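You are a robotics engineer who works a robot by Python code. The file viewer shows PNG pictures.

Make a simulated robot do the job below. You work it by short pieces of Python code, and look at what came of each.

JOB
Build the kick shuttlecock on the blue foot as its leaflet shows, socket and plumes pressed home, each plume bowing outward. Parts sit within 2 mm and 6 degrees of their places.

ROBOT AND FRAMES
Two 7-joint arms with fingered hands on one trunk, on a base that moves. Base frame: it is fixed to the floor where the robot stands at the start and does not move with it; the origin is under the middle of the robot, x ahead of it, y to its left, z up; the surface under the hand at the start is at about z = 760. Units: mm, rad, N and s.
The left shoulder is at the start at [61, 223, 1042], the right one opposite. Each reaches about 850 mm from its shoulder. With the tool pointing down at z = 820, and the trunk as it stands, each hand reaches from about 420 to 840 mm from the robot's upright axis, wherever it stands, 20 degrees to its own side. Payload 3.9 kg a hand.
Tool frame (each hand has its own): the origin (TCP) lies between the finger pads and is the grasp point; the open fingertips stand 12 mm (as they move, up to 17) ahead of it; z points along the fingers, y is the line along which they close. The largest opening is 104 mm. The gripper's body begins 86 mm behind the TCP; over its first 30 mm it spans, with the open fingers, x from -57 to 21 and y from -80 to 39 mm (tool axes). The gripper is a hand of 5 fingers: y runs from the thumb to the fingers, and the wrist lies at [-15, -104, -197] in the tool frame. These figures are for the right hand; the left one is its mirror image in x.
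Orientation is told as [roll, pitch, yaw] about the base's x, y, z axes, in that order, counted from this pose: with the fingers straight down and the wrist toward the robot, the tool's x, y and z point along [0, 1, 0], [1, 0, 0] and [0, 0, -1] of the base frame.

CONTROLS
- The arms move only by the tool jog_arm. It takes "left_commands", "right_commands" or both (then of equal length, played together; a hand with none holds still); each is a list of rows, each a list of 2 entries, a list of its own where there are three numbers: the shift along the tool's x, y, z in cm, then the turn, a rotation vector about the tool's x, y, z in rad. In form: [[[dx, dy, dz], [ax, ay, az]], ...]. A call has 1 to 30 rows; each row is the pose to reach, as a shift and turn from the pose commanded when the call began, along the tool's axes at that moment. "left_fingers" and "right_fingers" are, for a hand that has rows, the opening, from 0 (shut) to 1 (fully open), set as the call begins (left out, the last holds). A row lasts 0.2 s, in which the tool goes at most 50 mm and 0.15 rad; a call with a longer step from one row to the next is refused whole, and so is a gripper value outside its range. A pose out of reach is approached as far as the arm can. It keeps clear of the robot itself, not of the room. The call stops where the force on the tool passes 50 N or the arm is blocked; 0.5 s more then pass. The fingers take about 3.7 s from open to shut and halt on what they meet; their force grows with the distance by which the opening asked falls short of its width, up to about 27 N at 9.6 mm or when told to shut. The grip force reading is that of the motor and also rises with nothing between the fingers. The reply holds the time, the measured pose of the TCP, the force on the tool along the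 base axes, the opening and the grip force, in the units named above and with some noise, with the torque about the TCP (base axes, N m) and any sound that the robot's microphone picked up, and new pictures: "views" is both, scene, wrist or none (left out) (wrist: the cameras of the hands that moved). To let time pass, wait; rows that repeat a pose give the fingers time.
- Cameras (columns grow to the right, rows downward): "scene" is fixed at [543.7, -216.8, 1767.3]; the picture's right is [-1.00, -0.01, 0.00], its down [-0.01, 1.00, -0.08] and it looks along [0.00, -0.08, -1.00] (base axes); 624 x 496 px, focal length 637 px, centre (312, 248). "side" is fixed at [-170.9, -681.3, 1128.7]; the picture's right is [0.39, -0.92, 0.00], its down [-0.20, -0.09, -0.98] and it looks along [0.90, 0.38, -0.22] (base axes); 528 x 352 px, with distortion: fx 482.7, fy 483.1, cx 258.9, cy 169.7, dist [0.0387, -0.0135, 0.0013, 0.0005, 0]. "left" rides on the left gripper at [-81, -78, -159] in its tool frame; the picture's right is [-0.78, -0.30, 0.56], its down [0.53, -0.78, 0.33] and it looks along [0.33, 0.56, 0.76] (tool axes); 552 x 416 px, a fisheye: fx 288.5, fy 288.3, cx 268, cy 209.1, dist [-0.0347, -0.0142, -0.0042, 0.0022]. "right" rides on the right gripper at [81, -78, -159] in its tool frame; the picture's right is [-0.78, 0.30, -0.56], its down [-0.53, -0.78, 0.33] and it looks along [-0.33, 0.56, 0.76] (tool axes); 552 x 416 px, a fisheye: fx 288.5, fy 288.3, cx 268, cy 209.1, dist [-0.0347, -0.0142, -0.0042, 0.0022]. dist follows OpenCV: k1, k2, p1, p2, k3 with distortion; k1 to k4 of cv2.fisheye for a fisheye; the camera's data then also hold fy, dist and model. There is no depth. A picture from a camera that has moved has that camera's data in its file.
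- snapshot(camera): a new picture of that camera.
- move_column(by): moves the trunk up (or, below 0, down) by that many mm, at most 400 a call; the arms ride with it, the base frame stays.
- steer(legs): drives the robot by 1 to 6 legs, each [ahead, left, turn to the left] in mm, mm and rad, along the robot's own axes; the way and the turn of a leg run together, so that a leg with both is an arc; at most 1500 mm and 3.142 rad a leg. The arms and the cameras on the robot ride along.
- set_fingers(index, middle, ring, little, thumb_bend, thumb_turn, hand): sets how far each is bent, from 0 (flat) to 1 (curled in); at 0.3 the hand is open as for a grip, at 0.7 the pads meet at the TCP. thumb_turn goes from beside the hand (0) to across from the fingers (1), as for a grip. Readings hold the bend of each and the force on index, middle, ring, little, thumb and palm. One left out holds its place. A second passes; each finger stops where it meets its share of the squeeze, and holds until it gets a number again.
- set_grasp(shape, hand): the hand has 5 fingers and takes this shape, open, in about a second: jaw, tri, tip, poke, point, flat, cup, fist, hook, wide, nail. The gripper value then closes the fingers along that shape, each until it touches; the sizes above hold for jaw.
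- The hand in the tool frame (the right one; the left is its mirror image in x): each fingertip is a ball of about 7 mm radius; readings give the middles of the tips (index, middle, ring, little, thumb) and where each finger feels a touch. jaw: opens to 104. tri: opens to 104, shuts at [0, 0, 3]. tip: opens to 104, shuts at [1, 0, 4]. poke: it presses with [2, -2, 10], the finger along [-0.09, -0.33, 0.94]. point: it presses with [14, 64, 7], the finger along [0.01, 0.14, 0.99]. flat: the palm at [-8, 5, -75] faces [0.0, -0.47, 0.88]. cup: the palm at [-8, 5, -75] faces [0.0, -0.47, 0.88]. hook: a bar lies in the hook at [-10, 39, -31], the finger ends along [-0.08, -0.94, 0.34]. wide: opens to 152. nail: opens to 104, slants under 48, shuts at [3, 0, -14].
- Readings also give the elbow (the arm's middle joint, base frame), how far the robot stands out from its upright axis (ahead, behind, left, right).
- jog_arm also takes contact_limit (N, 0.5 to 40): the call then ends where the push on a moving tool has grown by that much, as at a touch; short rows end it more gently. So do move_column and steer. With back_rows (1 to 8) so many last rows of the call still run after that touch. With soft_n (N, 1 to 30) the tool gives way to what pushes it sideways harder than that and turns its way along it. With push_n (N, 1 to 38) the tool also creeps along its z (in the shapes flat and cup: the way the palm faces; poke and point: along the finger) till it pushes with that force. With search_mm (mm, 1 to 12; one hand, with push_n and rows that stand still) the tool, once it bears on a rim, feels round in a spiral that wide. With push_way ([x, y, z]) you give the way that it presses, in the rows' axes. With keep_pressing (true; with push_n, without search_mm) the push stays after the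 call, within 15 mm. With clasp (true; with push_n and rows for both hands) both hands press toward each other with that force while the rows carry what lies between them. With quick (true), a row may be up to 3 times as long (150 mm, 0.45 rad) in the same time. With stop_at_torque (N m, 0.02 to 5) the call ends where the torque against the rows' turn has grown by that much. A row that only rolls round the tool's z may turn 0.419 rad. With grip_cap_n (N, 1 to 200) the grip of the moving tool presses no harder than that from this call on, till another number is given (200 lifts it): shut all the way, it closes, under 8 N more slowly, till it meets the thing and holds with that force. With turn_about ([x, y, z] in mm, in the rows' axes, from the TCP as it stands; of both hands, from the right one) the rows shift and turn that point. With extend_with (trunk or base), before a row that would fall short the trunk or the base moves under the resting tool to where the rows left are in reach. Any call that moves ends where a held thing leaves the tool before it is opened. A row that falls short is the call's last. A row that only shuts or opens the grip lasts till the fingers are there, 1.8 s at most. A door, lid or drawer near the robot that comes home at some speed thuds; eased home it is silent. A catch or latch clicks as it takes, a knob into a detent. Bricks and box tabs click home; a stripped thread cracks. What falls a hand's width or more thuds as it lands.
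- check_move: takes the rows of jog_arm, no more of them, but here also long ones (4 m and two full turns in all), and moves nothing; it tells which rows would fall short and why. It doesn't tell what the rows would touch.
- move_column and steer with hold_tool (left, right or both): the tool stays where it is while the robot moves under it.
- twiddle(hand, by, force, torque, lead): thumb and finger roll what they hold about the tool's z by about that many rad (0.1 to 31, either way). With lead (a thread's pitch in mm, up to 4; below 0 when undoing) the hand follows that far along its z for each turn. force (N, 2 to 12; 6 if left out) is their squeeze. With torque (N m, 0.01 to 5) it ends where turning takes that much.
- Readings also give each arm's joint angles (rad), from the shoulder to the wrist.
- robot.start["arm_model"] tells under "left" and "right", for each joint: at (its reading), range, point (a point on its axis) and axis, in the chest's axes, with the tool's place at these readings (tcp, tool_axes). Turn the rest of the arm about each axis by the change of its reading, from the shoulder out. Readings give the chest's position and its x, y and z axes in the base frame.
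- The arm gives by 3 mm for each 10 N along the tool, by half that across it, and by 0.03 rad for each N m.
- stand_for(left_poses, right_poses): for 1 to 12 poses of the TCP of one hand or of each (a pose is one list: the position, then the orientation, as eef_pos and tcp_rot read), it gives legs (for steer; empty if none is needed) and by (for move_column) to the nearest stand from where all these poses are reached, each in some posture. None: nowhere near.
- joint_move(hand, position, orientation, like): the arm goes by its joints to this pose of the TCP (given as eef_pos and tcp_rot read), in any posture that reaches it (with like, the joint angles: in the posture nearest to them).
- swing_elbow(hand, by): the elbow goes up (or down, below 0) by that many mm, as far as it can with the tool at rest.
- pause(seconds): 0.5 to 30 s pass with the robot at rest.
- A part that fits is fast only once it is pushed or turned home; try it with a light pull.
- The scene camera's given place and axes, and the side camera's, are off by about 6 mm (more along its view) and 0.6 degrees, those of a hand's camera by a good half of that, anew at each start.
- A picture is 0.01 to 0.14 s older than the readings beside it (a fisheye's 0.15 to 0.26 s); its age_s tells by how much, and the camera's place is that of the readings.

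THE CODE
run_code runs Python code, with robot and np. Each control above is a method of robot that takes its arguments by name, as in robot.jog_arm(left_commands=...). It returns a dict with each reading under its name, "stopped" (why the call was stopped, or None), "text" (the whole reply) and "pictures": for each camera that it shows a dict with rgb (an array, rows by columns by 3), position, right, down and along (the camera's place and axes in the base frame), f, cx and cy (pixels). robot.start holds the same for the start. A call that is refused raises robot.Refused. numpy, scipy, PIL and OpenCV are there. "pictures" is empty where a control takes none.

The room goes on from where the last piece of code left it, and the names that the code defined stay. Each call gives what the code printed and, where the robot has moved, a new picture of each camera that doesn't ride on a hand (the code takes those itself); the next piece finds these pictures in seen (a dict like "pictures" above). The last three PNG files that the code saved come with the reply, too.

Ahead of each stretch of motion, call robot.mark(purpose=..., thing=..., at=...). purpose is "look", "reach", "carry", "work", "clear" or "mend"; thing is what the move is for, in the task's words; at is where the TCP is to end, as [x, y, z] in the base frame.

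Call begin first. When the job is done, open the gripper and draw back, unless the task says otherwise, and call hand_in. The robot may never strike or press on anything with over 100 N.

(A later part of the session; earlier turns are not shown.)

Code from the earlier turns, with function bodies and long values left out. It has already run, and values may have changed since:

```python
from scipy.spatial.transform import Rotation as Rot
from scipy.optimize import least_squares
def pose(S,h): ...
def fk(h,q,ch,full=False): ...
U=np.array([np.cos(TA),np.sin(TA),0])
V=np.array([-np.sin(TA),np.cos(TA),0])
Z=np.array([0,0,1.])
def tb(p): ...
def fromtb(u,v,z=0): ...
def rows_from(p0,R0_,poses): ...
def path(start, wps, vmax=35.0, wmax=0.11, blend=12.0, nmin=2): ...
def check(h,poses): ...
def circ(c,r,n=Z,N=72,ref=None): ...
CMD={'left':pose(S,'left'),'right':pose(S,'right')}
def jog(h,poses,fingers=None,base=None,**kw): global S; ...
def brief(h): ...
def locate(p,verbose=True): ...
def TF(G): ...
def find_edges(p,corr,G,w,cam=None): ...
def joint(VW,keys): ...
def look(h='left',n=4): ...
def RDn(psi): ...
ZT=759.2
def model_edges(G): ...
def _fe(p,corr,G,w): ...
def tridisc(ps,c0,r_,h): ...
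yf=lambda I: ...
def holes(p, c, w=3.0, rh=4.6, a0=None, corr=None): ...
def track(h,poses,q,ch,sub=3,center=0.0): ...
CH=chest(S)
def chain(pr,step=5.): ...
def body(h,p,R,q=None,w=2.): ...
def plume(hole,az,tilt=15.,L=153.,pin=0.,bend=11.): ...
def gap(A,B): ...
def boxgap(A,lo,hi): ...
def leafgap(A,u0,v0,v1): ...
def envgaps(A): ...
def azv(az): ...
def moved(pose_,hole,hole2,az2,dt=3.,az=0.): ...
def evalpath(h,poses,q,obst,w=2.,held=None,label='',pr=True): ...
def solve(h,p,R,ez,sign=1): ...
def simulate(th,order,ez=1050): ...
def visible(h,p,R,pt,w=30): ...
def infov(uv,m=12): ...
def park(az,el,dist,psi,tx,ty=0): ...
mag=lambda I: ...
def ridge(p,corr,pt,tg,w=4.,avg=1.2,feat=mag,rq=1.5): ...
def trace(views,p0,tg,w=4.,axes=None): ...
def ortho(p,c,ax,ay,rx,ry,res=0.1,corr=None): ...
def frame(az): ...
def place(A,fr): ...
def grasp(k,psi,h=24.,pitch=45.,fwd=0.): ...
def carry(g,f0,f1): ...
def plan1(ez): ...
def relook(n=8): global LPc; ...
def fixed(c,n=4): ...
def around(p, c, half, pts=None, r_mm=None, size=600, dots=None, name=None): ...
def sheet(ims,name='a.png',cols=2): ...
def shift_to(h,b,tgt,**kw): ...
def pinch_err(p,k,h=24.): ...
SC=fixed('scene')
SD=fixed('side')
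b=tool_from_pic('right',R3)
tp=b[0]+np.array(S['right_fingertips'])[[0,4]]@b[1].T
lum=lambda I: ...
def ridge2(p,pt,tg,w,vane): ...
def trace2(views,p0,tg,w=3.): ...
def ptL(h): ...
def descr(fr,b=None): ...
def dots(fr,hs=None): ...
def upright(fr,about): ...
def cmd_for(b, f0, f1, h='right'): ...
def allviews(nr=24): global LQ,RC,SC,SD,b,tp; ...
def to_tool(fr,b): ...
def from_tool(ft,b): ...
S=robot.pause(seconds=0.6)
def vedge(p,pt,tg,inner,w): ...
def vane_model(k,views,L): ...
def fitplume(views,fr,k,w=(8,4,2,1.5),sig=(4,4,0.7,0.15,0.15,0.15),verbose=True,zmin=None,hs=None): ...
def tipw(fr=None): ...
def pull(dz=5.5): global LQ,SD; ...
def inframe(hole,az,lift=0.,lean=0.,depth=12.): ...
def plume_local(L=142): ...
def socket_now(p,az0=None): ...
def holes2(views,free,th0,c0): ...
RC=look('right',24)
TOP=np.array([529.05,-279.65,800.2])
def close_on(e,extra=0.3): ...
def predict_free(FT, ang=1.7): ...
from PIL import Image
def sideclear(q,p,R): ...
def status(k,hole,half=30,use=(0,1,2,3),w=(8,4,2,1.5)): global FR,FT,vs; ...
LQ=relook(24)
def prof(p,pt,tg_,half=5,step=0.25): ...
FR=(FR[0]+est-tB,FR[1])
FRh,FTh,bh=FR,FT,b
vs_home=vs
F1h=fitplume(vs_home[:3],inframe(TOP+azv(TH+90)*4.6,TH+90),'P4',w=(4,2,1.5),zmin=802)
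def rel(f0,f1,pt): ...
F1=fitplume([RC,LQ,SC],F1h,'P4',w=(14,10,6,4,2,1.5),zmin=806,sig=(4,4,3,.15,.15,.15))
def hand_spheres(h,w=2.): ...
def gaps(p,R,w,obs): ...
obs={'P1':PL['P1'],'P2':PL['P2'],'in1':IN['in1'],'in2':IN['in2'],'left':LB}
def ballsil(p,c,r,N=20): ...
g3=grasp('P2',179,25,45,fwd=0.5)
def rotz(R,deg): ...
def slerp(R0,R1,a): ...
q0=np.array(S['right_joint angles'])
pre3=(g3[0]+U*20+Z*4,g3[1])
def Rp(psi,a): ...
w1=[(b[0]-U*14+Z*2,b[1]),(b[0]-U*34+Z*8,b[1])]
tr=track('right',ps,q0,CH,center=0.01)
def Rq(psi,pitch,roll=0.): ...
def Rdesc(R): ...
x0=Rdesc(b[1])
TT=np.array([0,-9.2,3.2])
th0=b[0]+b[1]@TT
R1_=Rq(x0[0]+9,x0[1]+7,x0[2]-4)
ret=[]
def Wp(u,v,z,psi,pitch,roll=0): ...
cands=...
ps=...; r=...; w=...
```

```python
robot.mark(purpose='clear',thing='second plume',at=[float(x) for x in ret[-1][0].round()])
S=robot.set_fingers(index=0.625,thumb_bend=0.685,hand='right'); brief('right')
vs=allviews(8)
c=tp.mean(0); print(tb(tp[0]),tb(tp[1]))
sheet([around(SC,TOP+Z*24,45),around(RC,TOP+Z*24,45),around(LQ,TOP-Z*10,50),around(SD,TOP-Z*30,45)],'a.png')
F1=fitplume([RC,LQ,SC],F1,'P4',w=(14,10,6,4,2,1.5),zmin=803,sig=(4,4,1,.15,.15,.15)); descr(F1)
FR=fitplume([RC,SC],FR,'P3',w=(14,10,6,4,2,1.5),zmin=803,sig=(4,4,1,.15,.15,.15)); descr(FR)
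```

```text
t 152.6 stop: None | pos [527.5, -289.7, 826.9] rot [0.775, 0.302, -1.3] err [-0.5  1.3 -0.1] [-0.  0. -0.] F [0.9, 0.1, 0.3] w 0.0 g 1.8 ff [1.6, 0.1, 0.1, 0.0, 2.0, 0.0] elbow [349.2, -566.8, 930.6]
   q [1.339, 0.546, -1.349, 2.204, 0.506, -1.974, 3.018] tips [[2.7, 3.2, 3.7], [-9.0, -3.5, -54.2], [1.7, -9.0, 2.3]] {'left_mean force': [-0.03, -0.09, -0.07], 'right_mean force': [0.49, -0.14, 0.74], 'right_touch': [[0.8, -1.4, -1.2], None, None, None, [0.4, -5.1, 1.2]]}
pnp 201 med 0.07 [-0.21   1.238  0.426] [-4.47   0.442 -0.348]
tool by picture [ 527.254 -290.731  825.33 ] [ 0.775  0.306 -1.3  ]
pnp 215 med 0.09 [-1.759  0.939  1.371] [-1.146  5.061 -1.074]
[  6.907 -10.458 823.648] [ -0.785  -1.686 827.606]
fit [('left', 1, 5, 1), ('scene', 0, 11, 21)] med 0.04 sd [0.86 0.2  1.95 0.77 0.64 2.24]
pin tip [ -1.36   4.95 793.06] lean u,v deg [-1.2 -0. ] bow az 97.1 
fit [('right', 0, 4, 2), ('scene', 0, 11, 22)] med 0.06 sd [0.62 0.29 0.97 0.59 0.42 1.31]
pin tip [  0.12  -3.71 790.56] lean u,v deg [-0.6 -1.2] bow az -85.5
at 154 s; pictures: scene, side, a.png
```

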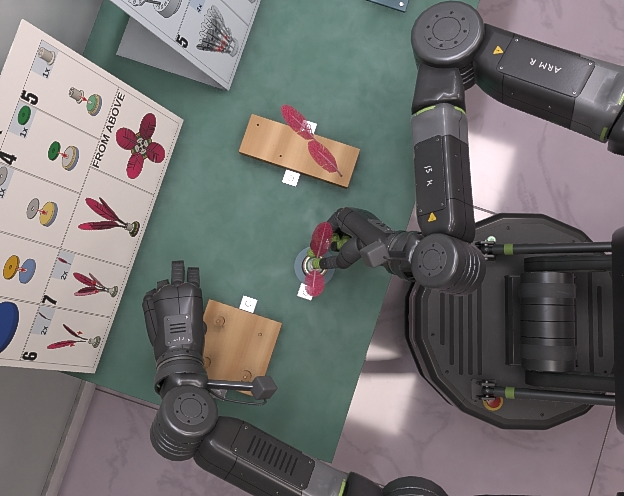

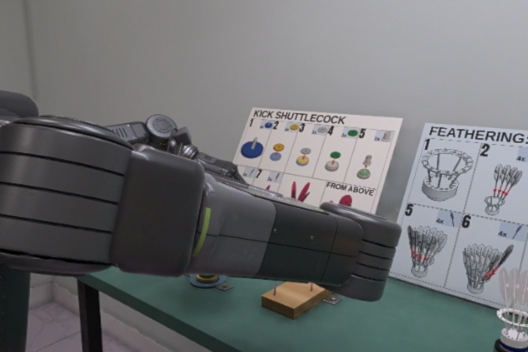

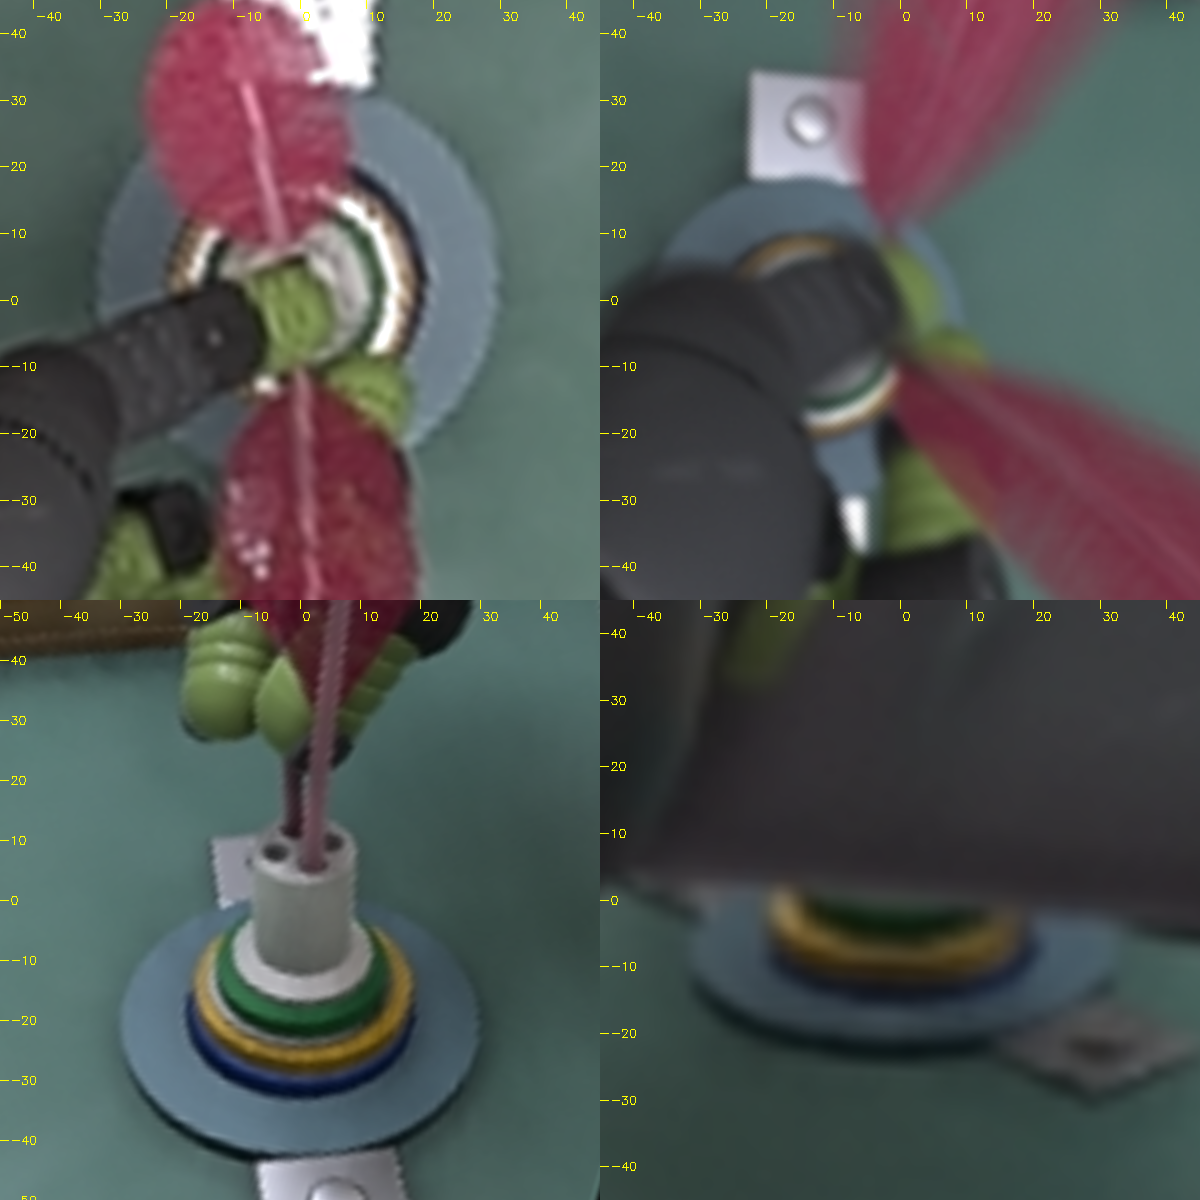

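```python
r=robot.snapshot(camera='right'); print(r['text'][:100], r.get('right_fingertips'), r.get('right_bend'), r.get('right_finger forces'))
if r.get('right_fingertips'): S=r
vs=allviews(12); print(tb(tp[0]),tb(tp[1]))
F1=fitplume([RC,LQ,SC],F1h,'P4',w=(14,10,6,4,2,1.5),zmin=803,sig=(4,4,1,.15,.15,.15)); descr(F1)
FR=fitplume([RC,SC],FRh,'P3',w=(14,10,6,4,2,1.5),zmin=803,sig=(4,4,1,.15,.15,.15)); descr(FR)
sheet([around(SC,TOP+Z*24,45),around(RC,TOP+Z*24,45),around(LQ,TOP-Z*10,50),around(SD,TOP-Z*30,45)],'a.png')
```

```text
taken None None None
pnp 217 med 0.08 [-0.494  1.155  0.063] [-4.655  0.299 -0.05 ]
tool by picture [ 527.394 -290.625  825.522] [ 0.775  0.306 -1.301]
pnp 215 med 0.13 [-1.773  0.97   1.375] [-1.135  5.163 -1.164]
[  7.009 -10.317 823.838] [ -0.68   -1.543 827.799]
fit [('right', 0, 10, 20), ('left', 1, 5, 2), ('scene', 0, 11, 21)] med 0.11 sd [0.48 0.18 0.62 0.26 0.38 0.59]
pin tip [ -1.3    4.29 789.34] lean u,v deg [-0.7  0. ] bow az 99.0 
fit [('right', 0, 7, 20), ('scene', 0, 11, 22)] med 0.1 sd [0.34 0.33 0.64 0.32 0.28 0.43]
pin tip [  0.43  -6.12 790.66] lean u,v deg [-1.4  0. ] bow az -82.6
at 154 s; pictures: a.png
```

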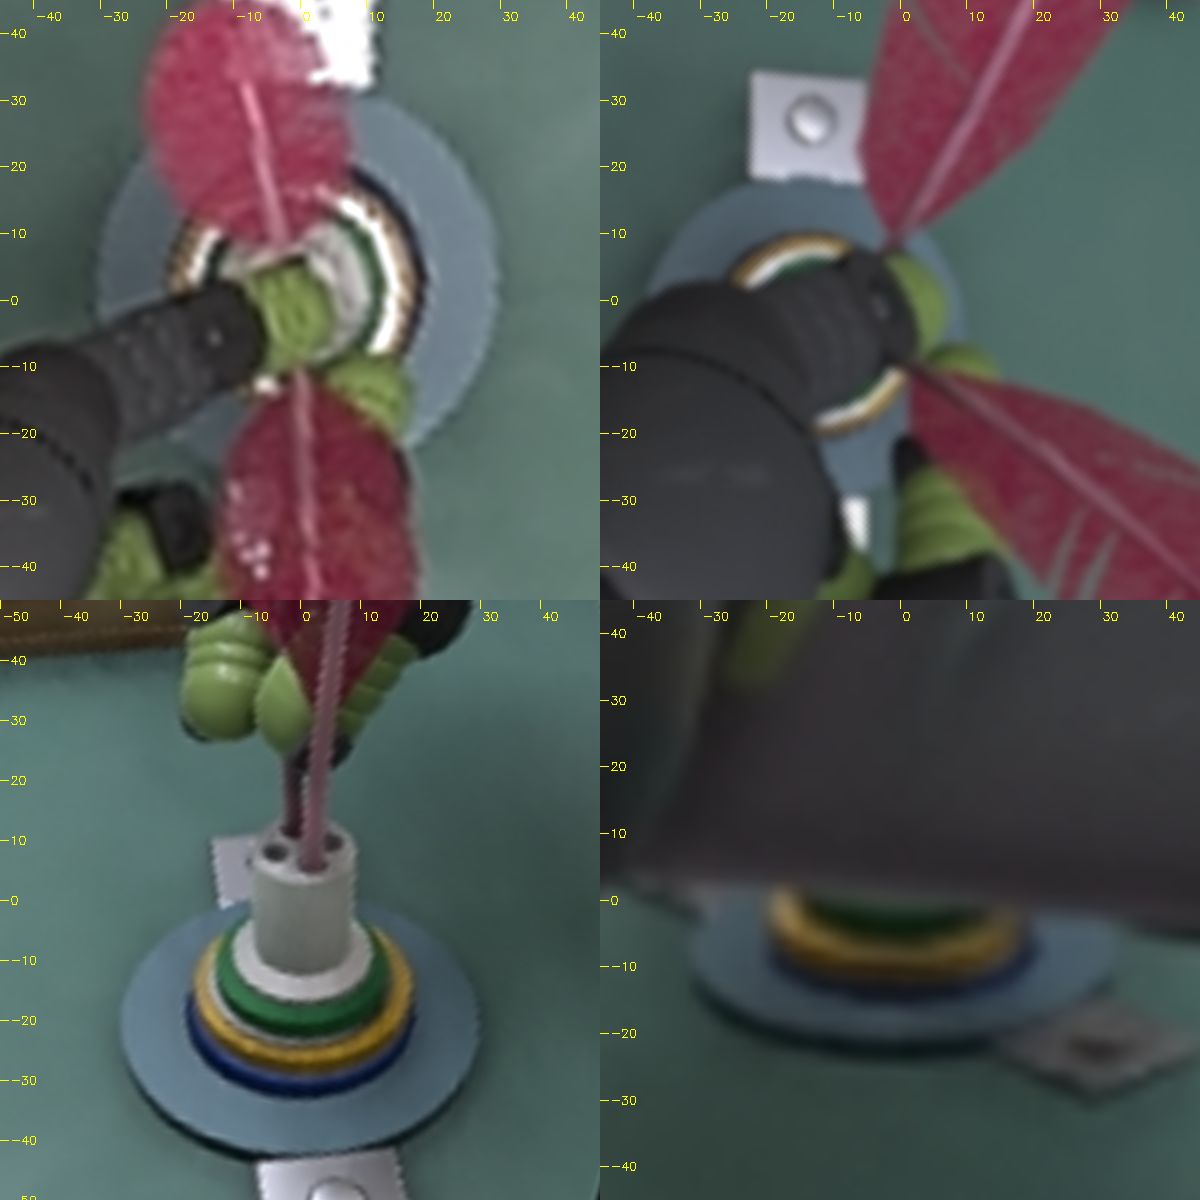

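```python
S=robot.set_fingers(index=0.565,hand='right'); brief('right')
TH=8.0
th0=b[0]+b[1]@TT; ret=[]
for s in (0.5,3,8,15,24,34):
    R_=slerp(b[1],R1_,s/34); ret.append((th0+azv(185)*s+V*0.4+Z*s*s*0.012-R_@TT,R_))
c0=CMD['right']; off=c0[0]-b[0]; dR=b[1].T@c0[1]; print(off)
ps=[(p+off,R_@dR) for p,R_ in ret]
if check('right',ps):
    jog('right',ps,contact_limit=None) if False else jog('right',ps); brief('right')
    SC=fixed('scene'); SD=fixed('side'); LQ=relook()
    sheet([around(SC,TOP+Z*24,60),around(LQ,TOP-Z*0,60)],'a.png')
```

```text
t 155.6 stop: None | pos [527.5, -289.7, 827.3] rot [0.775, 0.302, -1.3] err [-0.5  1.3  0.3] [-0.  0. -0.] F [0.3, -0.1, 0.4] w 12.5 g 0.7 ff [0.0, 0.0, 0.0, 0.0, 2.5, 0.0] elbow [349.2, -566.8, 930.6]
   q [1.339, 0.546, -1.347, 2.204, 0.506, -1.974, 3.018] tips [[5.4, 16.1, 5.1], [-9.0, -3.5, -54.2], [0.5, -11.4, 3.2]] {'left_mean force': [0.2, -0.22, 0.02], 'right_mean force': [0.0, -0.09, 0.49], 'right_touch': [None, None, None, None, [-0.1, -12.5, 5.6]]}
[ 0.621 -0.39   1.454]
every row is in reach
t 157.4 stop: None | pos [496.4, -284.0, 841.7] rot [0.657, 0.229, -1.139] err [-0.3 -0.9 -0.1] [-1. -4.  2.] F [0.7, -0.6, -0.4] w 21.6 g 0.7 ff [0.0, 0.2, 0.0, 0.0, 0.0, 0.0] elbow [353.5, -572.3, 945.6]
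   q [1.395, 0.557, -1.326, 2.29, 0.637, -2.011, 2.847] tips [[6.3, 25.8, 5.9], [-9.0, -3.5, -54.2], [-2.5, -9.6, 3.6]] {}
pnp 245 med 0.13 [-1.688  0.568  1.207] [-0.58   4.847 -0.283]
at 158 s; pictures: scene, side, a.png
```

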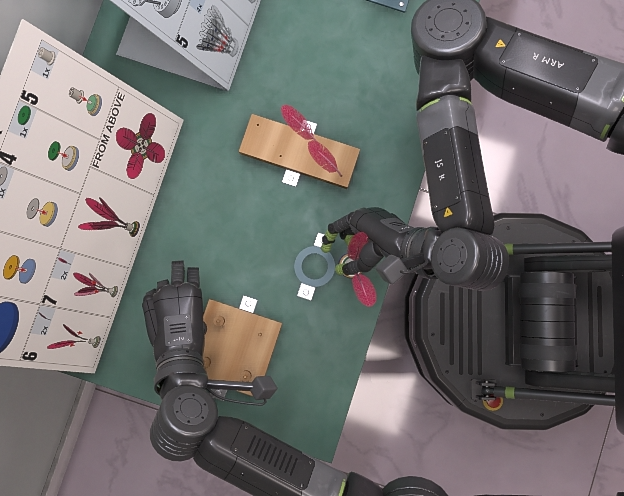

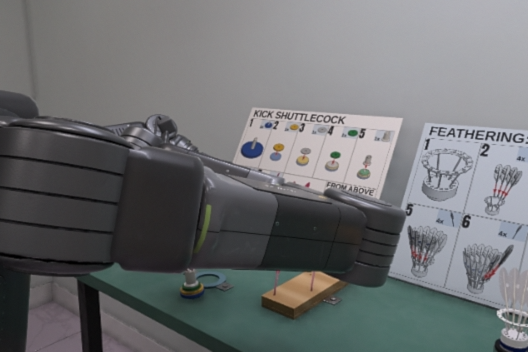

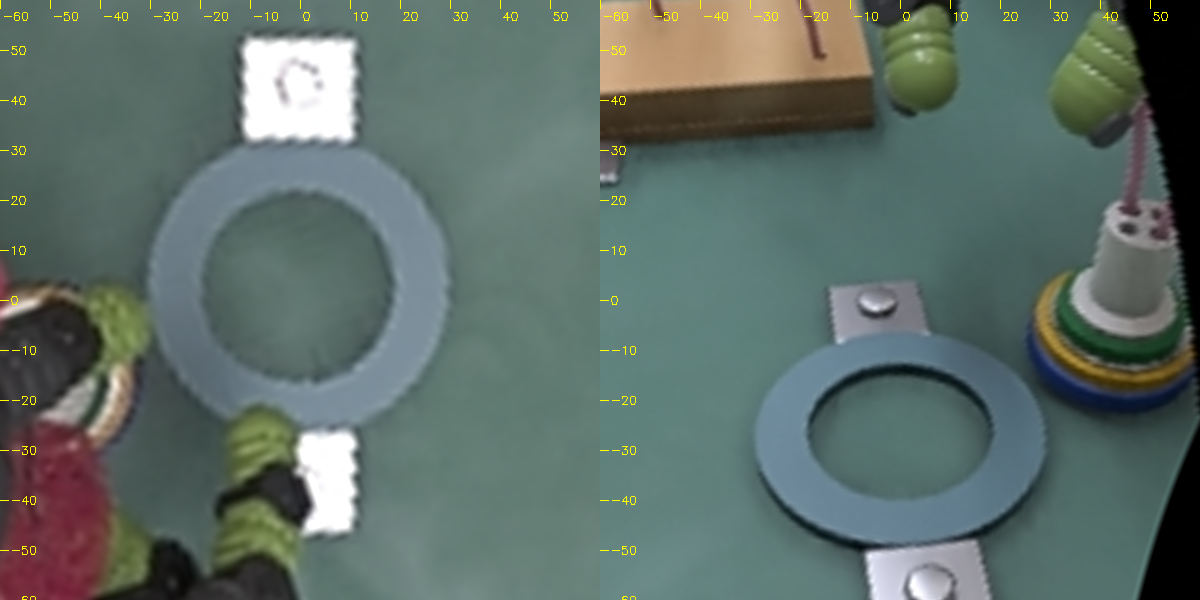

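```python
print(S['text'][-1500:])
vs=allviews(16); print(tb(tp[0]),tb(tp[1]))
c=fromtb(-55,-15,790)
sheet([around(SC,c,80),around(RC,c,80),around(LQ,c+U*10,50),around(SD,c-Z*20,60)],'a.png')
Image.fromarray(RC['rgb']).resize((1104,832)).save('b.png')
```

```text
clock: 157.4
left_eef_pos: [714.7, -235.3, 830.2]
left_tcp_rot: [0.156, -0.301, -1.485]
left_ft_force: [-0.5, -0.1, -1.1]
left_ft_torque: [-0.02, 0.01, -0.03]
left_grip_width: 34.0
left_grasp_force: 0.0
left_shape: tri
left_bend: [0.57, 0.57, 0.95, 0.96, 0.57, 1.0]
left_finger forces: [0.0, 0.0, 0.1, 0.0, 0.0, 0.0]
left_fingertips: [[-9.7, 23.6, 4.4], [8.0, 24.0, 3.5], [25.7, -7.4, -55.6], [35.3, -7.9, -62.3], [-0.1, -25.6, 2.1]]
left_joint angles: [1.541, 0.105, -1.15, 0.641, 1.922, -1.042, -1.239]
left_elbow: [408.1, 46.0, 978.2]
right_eef_pos: [496.4, -284.0, 841.7]
right_tcp_rot: [0.657, 0.229, -1.139]
right_ft_force: [0.7, -0.6, -0.4]
right_ft_torque: [-0.03, 0.01, -0.01]
right_grip_width: 21.6
right_grasp_force: 0.7
right_shape: fingers
right_bend: [0.55, 0.97, 0.99, 1.0, 0.68, 1.0]
right_finger forces: [0.0, 0.2, 0.0, 0.0, 0.0, 0.0]
right_fingertips: [[6.3, 25.8, 5.9], [-9.0, -3.5, -54.2], [-25.4, -6.0, -61.8], [-35.9, -6.0, -66.4], [-2.5, -9.6, 3.6]]
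right_joint angles: [1.395, 0.557, -1.326, 2.29, 0.637, -2.011, 2.847]
right_elbow: [353.5, -572.3, 945.6]
right joints allow a turn about the tool's z of: [0.175, -6.283]
trunk travel left (down, up): [-167.0, 225.0]
robot x, y, heading: [24.2, -190.7, -0.004]
stands out: [742.0, 426.0, 316.0, 448.0]
chest position: [48.1, -192.7, 1047.5]
chest axes: [[0.9832, -0.0029, -0.1825], [0.003, 1.0, 0.0006], [0.1825, -0.0011, 0.9832]]
pnp 238 med 0.08 [0.202 0.171 0.406] [-3.958 -0.314 -0.39 ]
tool by picture [ 496.188 -283.344  840.737] [ 0.655  0.234 -1.14 ]
pnp 245 med 0.08 [-1.682  0.563  1.194] [-0.594  4.798 -0.267]
[ -7.202 -25.502 833.942] [-37.06   -4.966 838.701]
at 158 s; pictures: a.png, b.png
```

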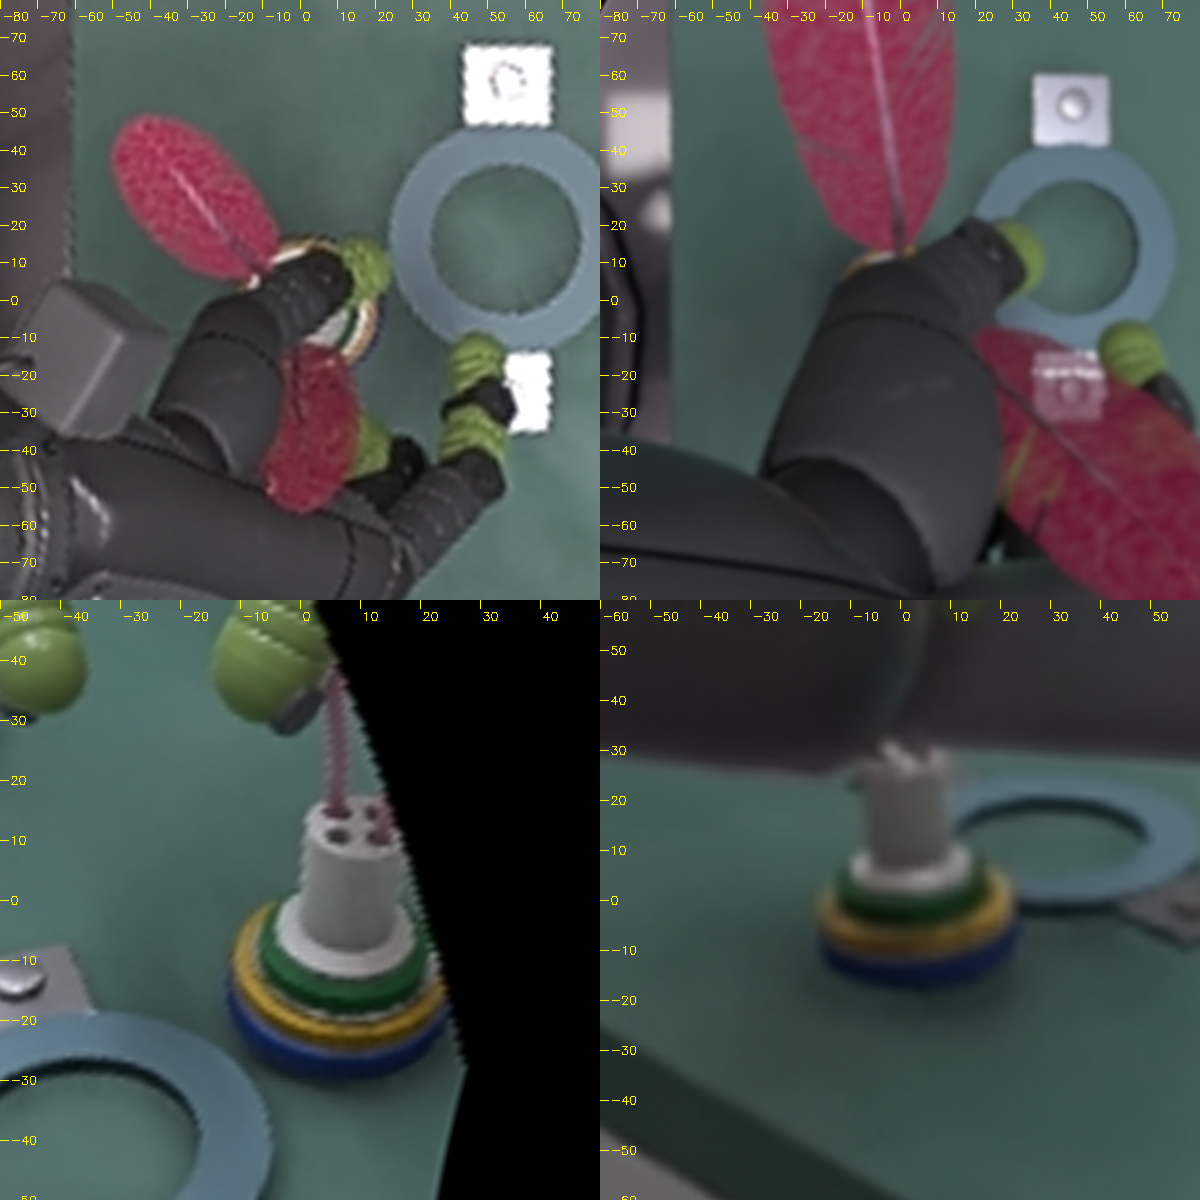

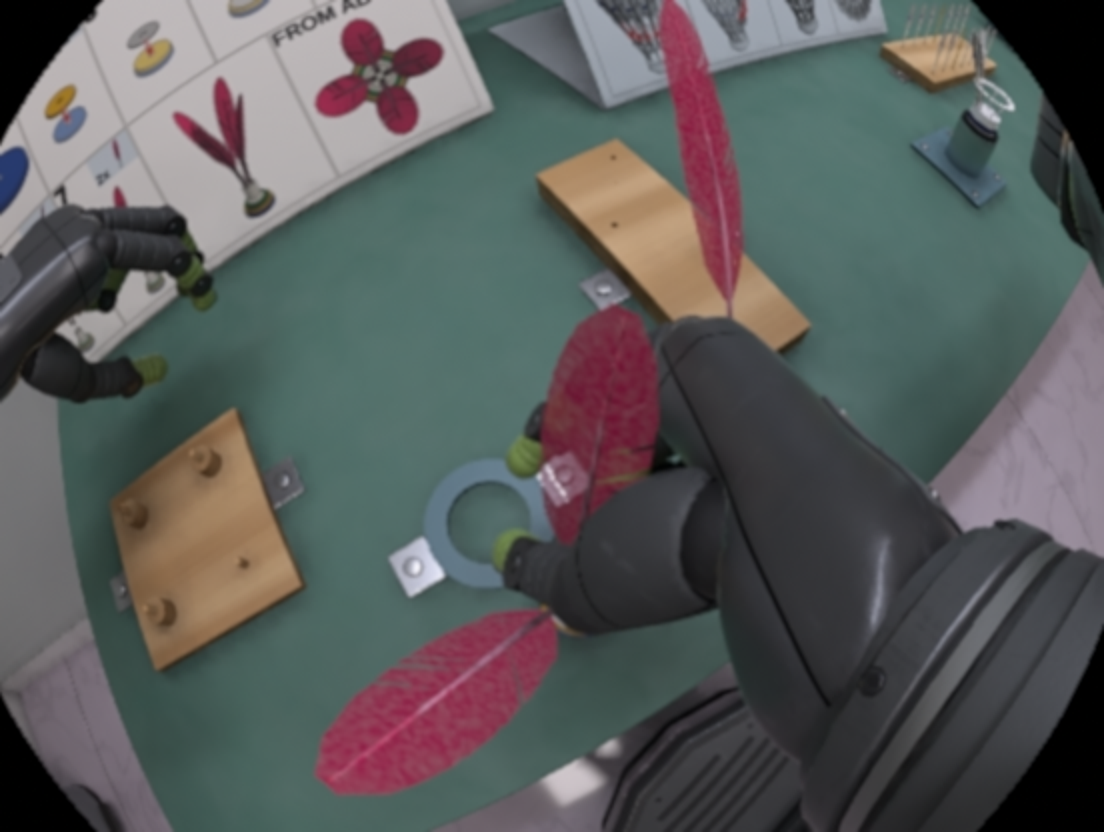

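```python
F1n,F2n=F1,FR   # frames when seated in the nest
def asm(x):
    M=Rot.from_rotvec(np.radians(-x[4]*U+x[3]*V)).as_matrix()@Rot.from_rotvec(Z*np.radians(x[5]-8)).as_matrix(); o=fromtb(*x[:3]); return o,M
f0=fromtb(-0.3,-0.6,760.)
def mv(fr,x): o,M=asm(x); return o+M@(fr[0]-f0),M@fr[1]
def adots(x):
    o,M=asm(x); return np.vstack([dots(mv(F1n,x)),dots(mv(F2n,x))]+[o+circ([0,0,h],r,N=24)[0]@M.T for h,r in ((40.2,8),(14.6,15),(0,19))])
x=np.array([-52,-14,762,-3,1,35.])
dd=adots(x)
sheet([around(SC,c,80,dots=dd),around(RC,c+Z*50,90,dots=dd),around(LQ,c+U*10,50,dots=dd),around(SD,c-Z*20,60,dots=dd)],'a.png')
```

```text
at 158 s; pictures: a.png
```

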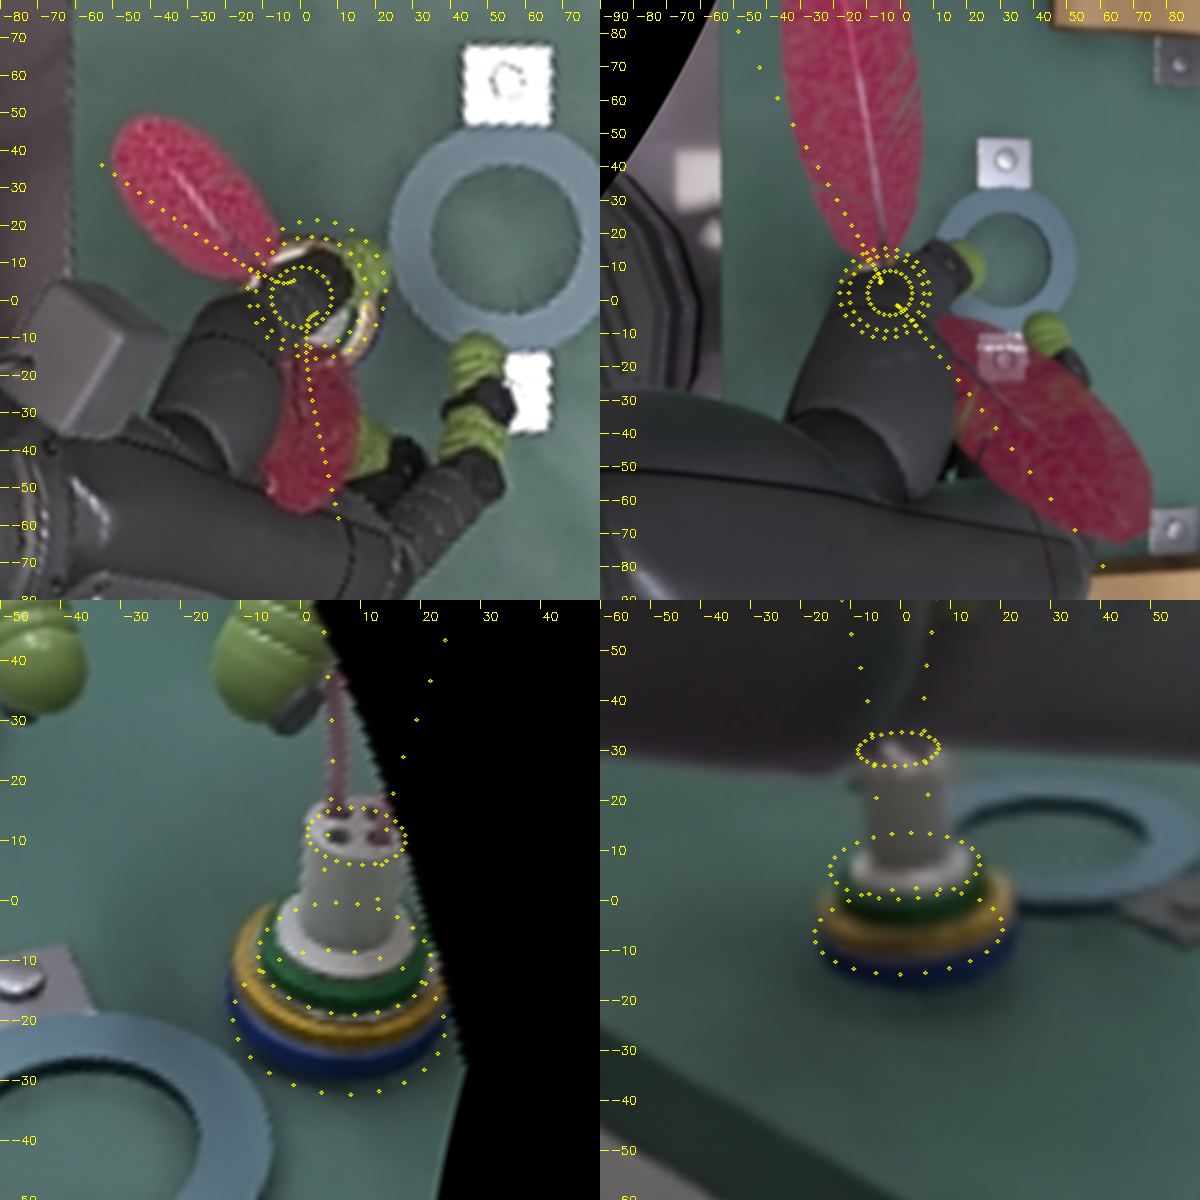

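```python
x=np.array([-52,-18,760,-0.5,4,35.])
G1=fitplume([RC,SC],mv(F1n,x),'P4',w=(20,14,10,6,4,2,1.5),zmin=803,sig=(4,4,1,.2,.2,.2)); descr(G1)
G2=fitplume([RC,LQ,SC],mv(F2n,x),'P3',w=(20,14,10,6,4,2,1.5),zmin=803,sig=(4,4,1,.2,.2,.2)); descr(G2)
def xfrom(Fn,G):
    M=G[1]@Fn[1].T; o=G[0]+M@(f0-Fn[0]); a=M@Z; e=M@azv(8); return np.r_[tb(o),np.degrees([a@U,a@V]),np.degrees(np.arctan2(e@V,e@U))]
print(xfrom(F1n,G1),xfrom(F2n,G2))
x=xfrom(F1n,G1); dd=adots(x)
sheet([around(SC,c,80,dots=dd),around(RC,c+Z*50,90,dots=dd),around(LQ,c+U*10,50,dots=dd),around(SD,c-Z*20,60,dots=dd)],'a.png')
```

```text
fit [('right', 0, 9, 12), ('scene', 0, 7, 16)] med 0.21 sd [0.65 0.4  1.15 0.52 0.66 1.02]
pin tip [-59.35  -4.06 794.92] lean u,v deg [ 2.3 -1.7] bow az 124.4 
fit [('right', 0, 0, 10), ('left', 5, 0, 0), ('scene', 0, 1, 14)] med 0.16 sd [0.31 0.49 0.55 0.82 0.41 2.06]
pin tip [-53.38 -26.16 791.05] lean u,v deg [-7.5  2.5] bow az -29.7 
[-57.88   -7.308 765.372   2.994  -1.434  33.498] [-54.62  -25.371 759.916  -6.652   3.631  60.832]
at 158 s; pictures: a.png
```

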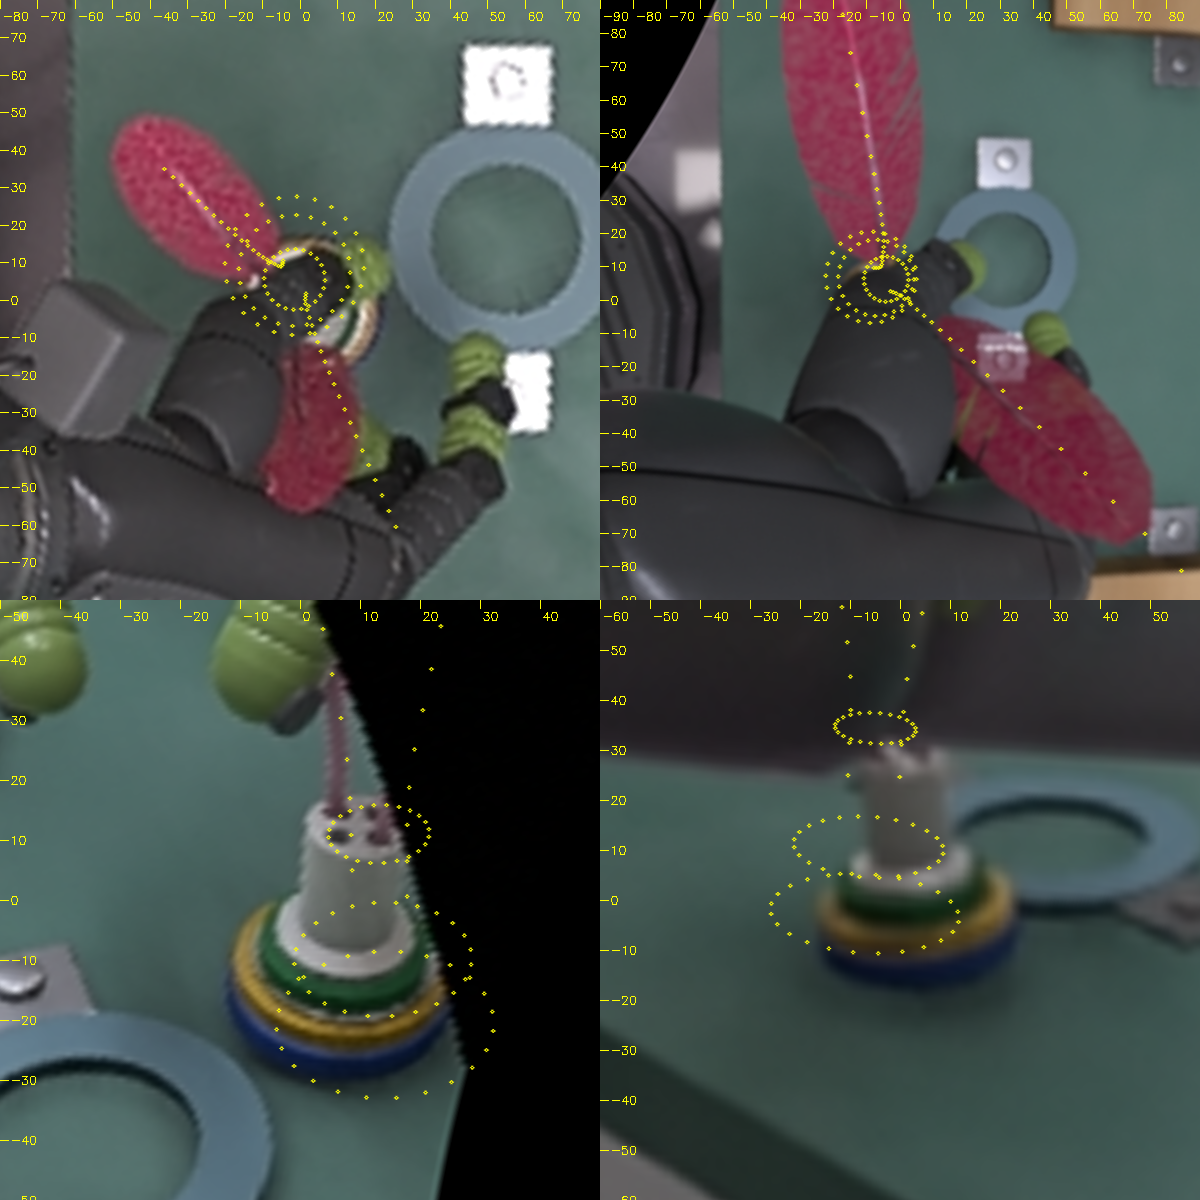

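```python
def fitbody(views,x,ws=(5,3,2,1.5),pr=True):
    x=np.array(x[:5],float)
    parts=[(4.2,18.5,4.2,lambda I:I[...,2]-I[...,1],'near'),(14.6,15,0,lambda I:I[...,1]-I[...,0]*0.5,None),(40.2,8,0,lambda I:I[...,0],'far'),(7.6,18,0,lambda I:I[...,0]-I[...,2],'side')]
    return x
cB=fromtb(-52,-18,780)
for xx,nm in (([-51.5,-18,760,0,0,35.],'a.png'),([-51.5,-17.5,761,-3,1.5,35.],'b.png')):
    o,M=asm(np.array(xx)); dd=np.vstack([o+circ([0,0,h],r,N=24)[0]@M.T for h,r in ((40.2,8),(14.6,15),(0,18.5))]+[o+np.array([azv(8+k*90)*4.6+Z*40.2 for k in range(4)])@M.T])
    sheet([around(SC,cB,35,dots=dd),around(LQ,cB,35),around(LQ,cB,35,dots=dd),around(SD,cB,35,dots=dd)],nm)
o,M=asm(np.array([0,0.5,760,0,0,2.7])); dd=np.vstack([o+circ([0,0,h],r,N=24)[0]@M.T for h,r in ((40.2,8),(14.6,15),(0,18.5))]+[o+np.array([azv(8+k*90)*4.6+Z*40.2 for k in range(4)])@M.T])
sheet([around(vs_home[1],fromtb(0,0,780),35,dots=dd),around(vs_home[3],fromtb(0,0,780),35,dots=dd)],'c.png')
```

```text
at 158 s; pictures: a.png, b.png, c.png
```

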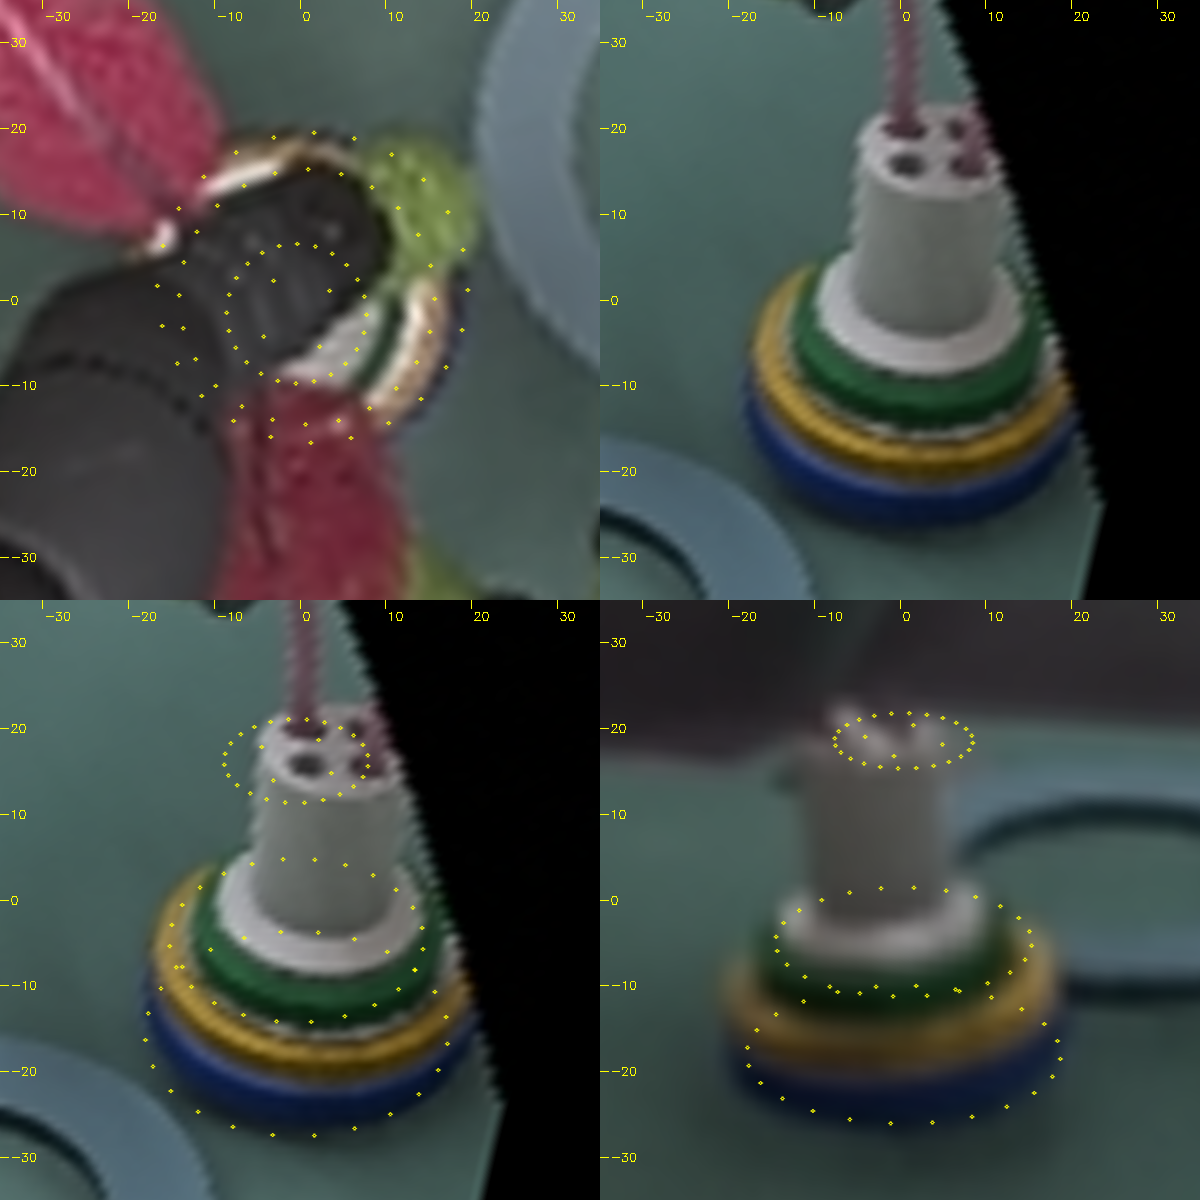

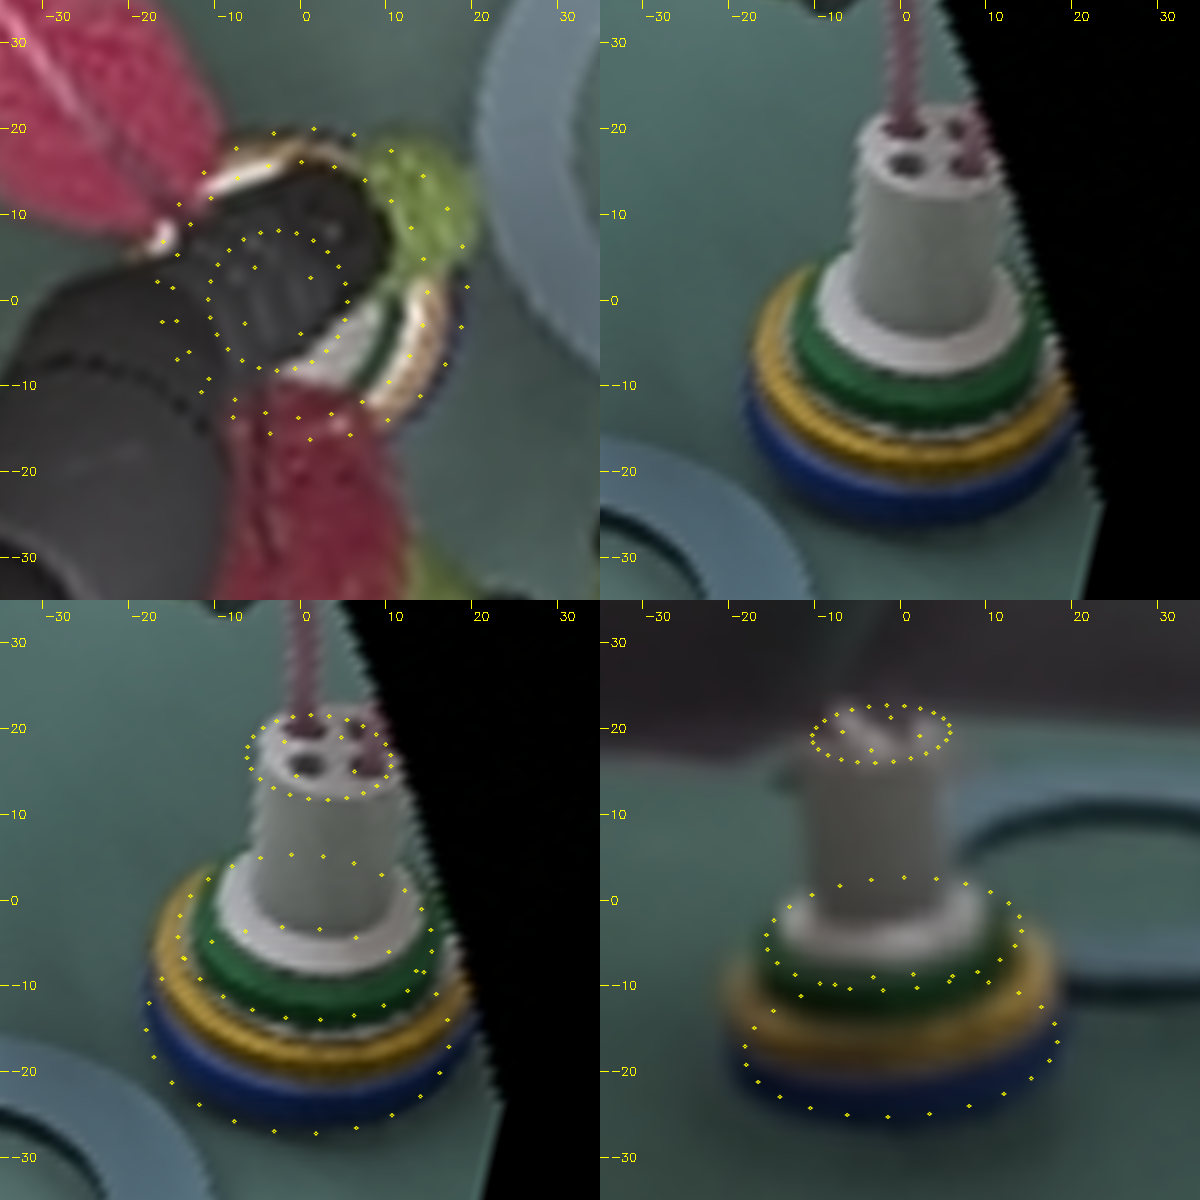

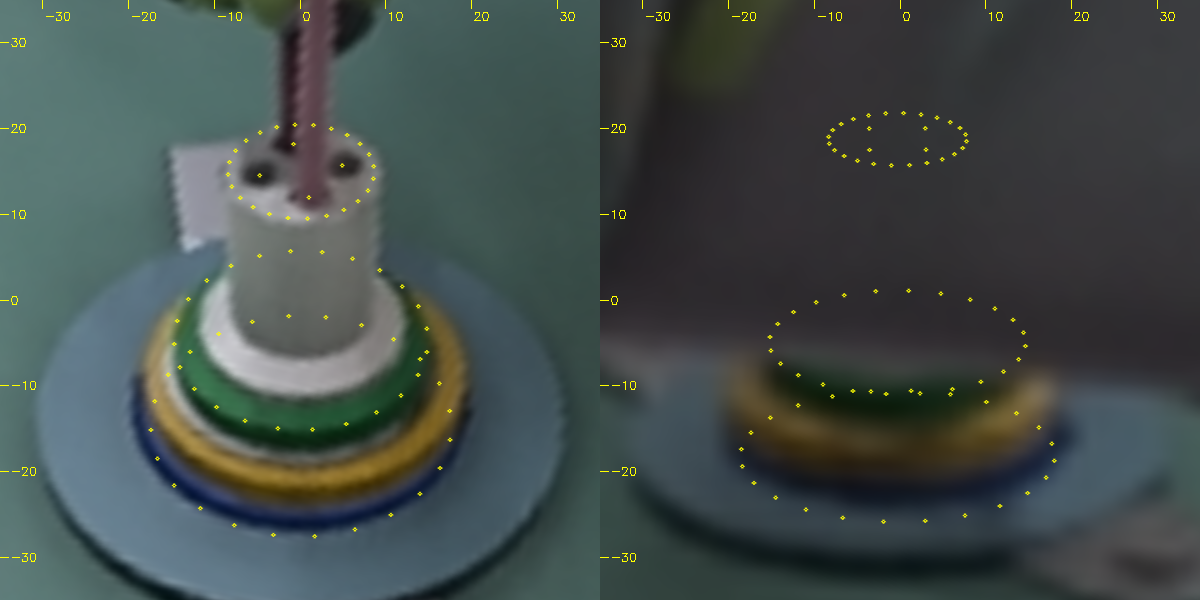

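```python
robot.mark(purpose='mend',thing='shuttlecock (dragged out of its nest)',at=[float(x) for x in b[0].round()])
S=robot.pause(seconds=1.0); brief('right')
vs=allviews(16); print(tb(tp[0]),tb(tp[1]),ZT)
sheet([around(SC,c,80),around(RC,c+Z*50,90),around(LQ,c+U*10,50),around(SD,c-Z*20,60)],'a.png')
```

```text
t 158.5 stop: None | pos [496.6, -284.0, 841.6] rot [0.657, 0.229, -1.139] err [-0.1 -0.9 -0.2] [-1. -4.  2.] F [0.5, -0.1, -0.1] w 23.0 g 0.1 ff [0.0, 0.1, 0.0, 0.1, 0.1, 0.0] elbow [353.5, -572.3, 945.6]
   q [1.395, 0.555, -1.326, 2.288, 0.637, -2.011, 2.848] tips [[6.3, 25.8, 5.9], [-9.0, -3.5, -54.2], [-0.7, -11.3, 2.7]] {'left_mean force': [-0.07, 0.1, 0.12], 'right_mean force': [-0.06, -0.11, 0.11]}
pnp 241 med 0.08 [ 0.007 -0.062  0.863] [-4.166 -0.349 -0.184]
tool by picture [ 496.554 -283.369  840.328] [ 0.655  0.234 -1.14 ]
pnp 239 med 0.08 [-1.677  0.899  1.492] [-0.989  4.728 -0.812]
[ -6.857 -25.429 833.522] [-36.872  -3.368 840.455] 759.2
at 159 s; pictures: scene, side, a.png
```

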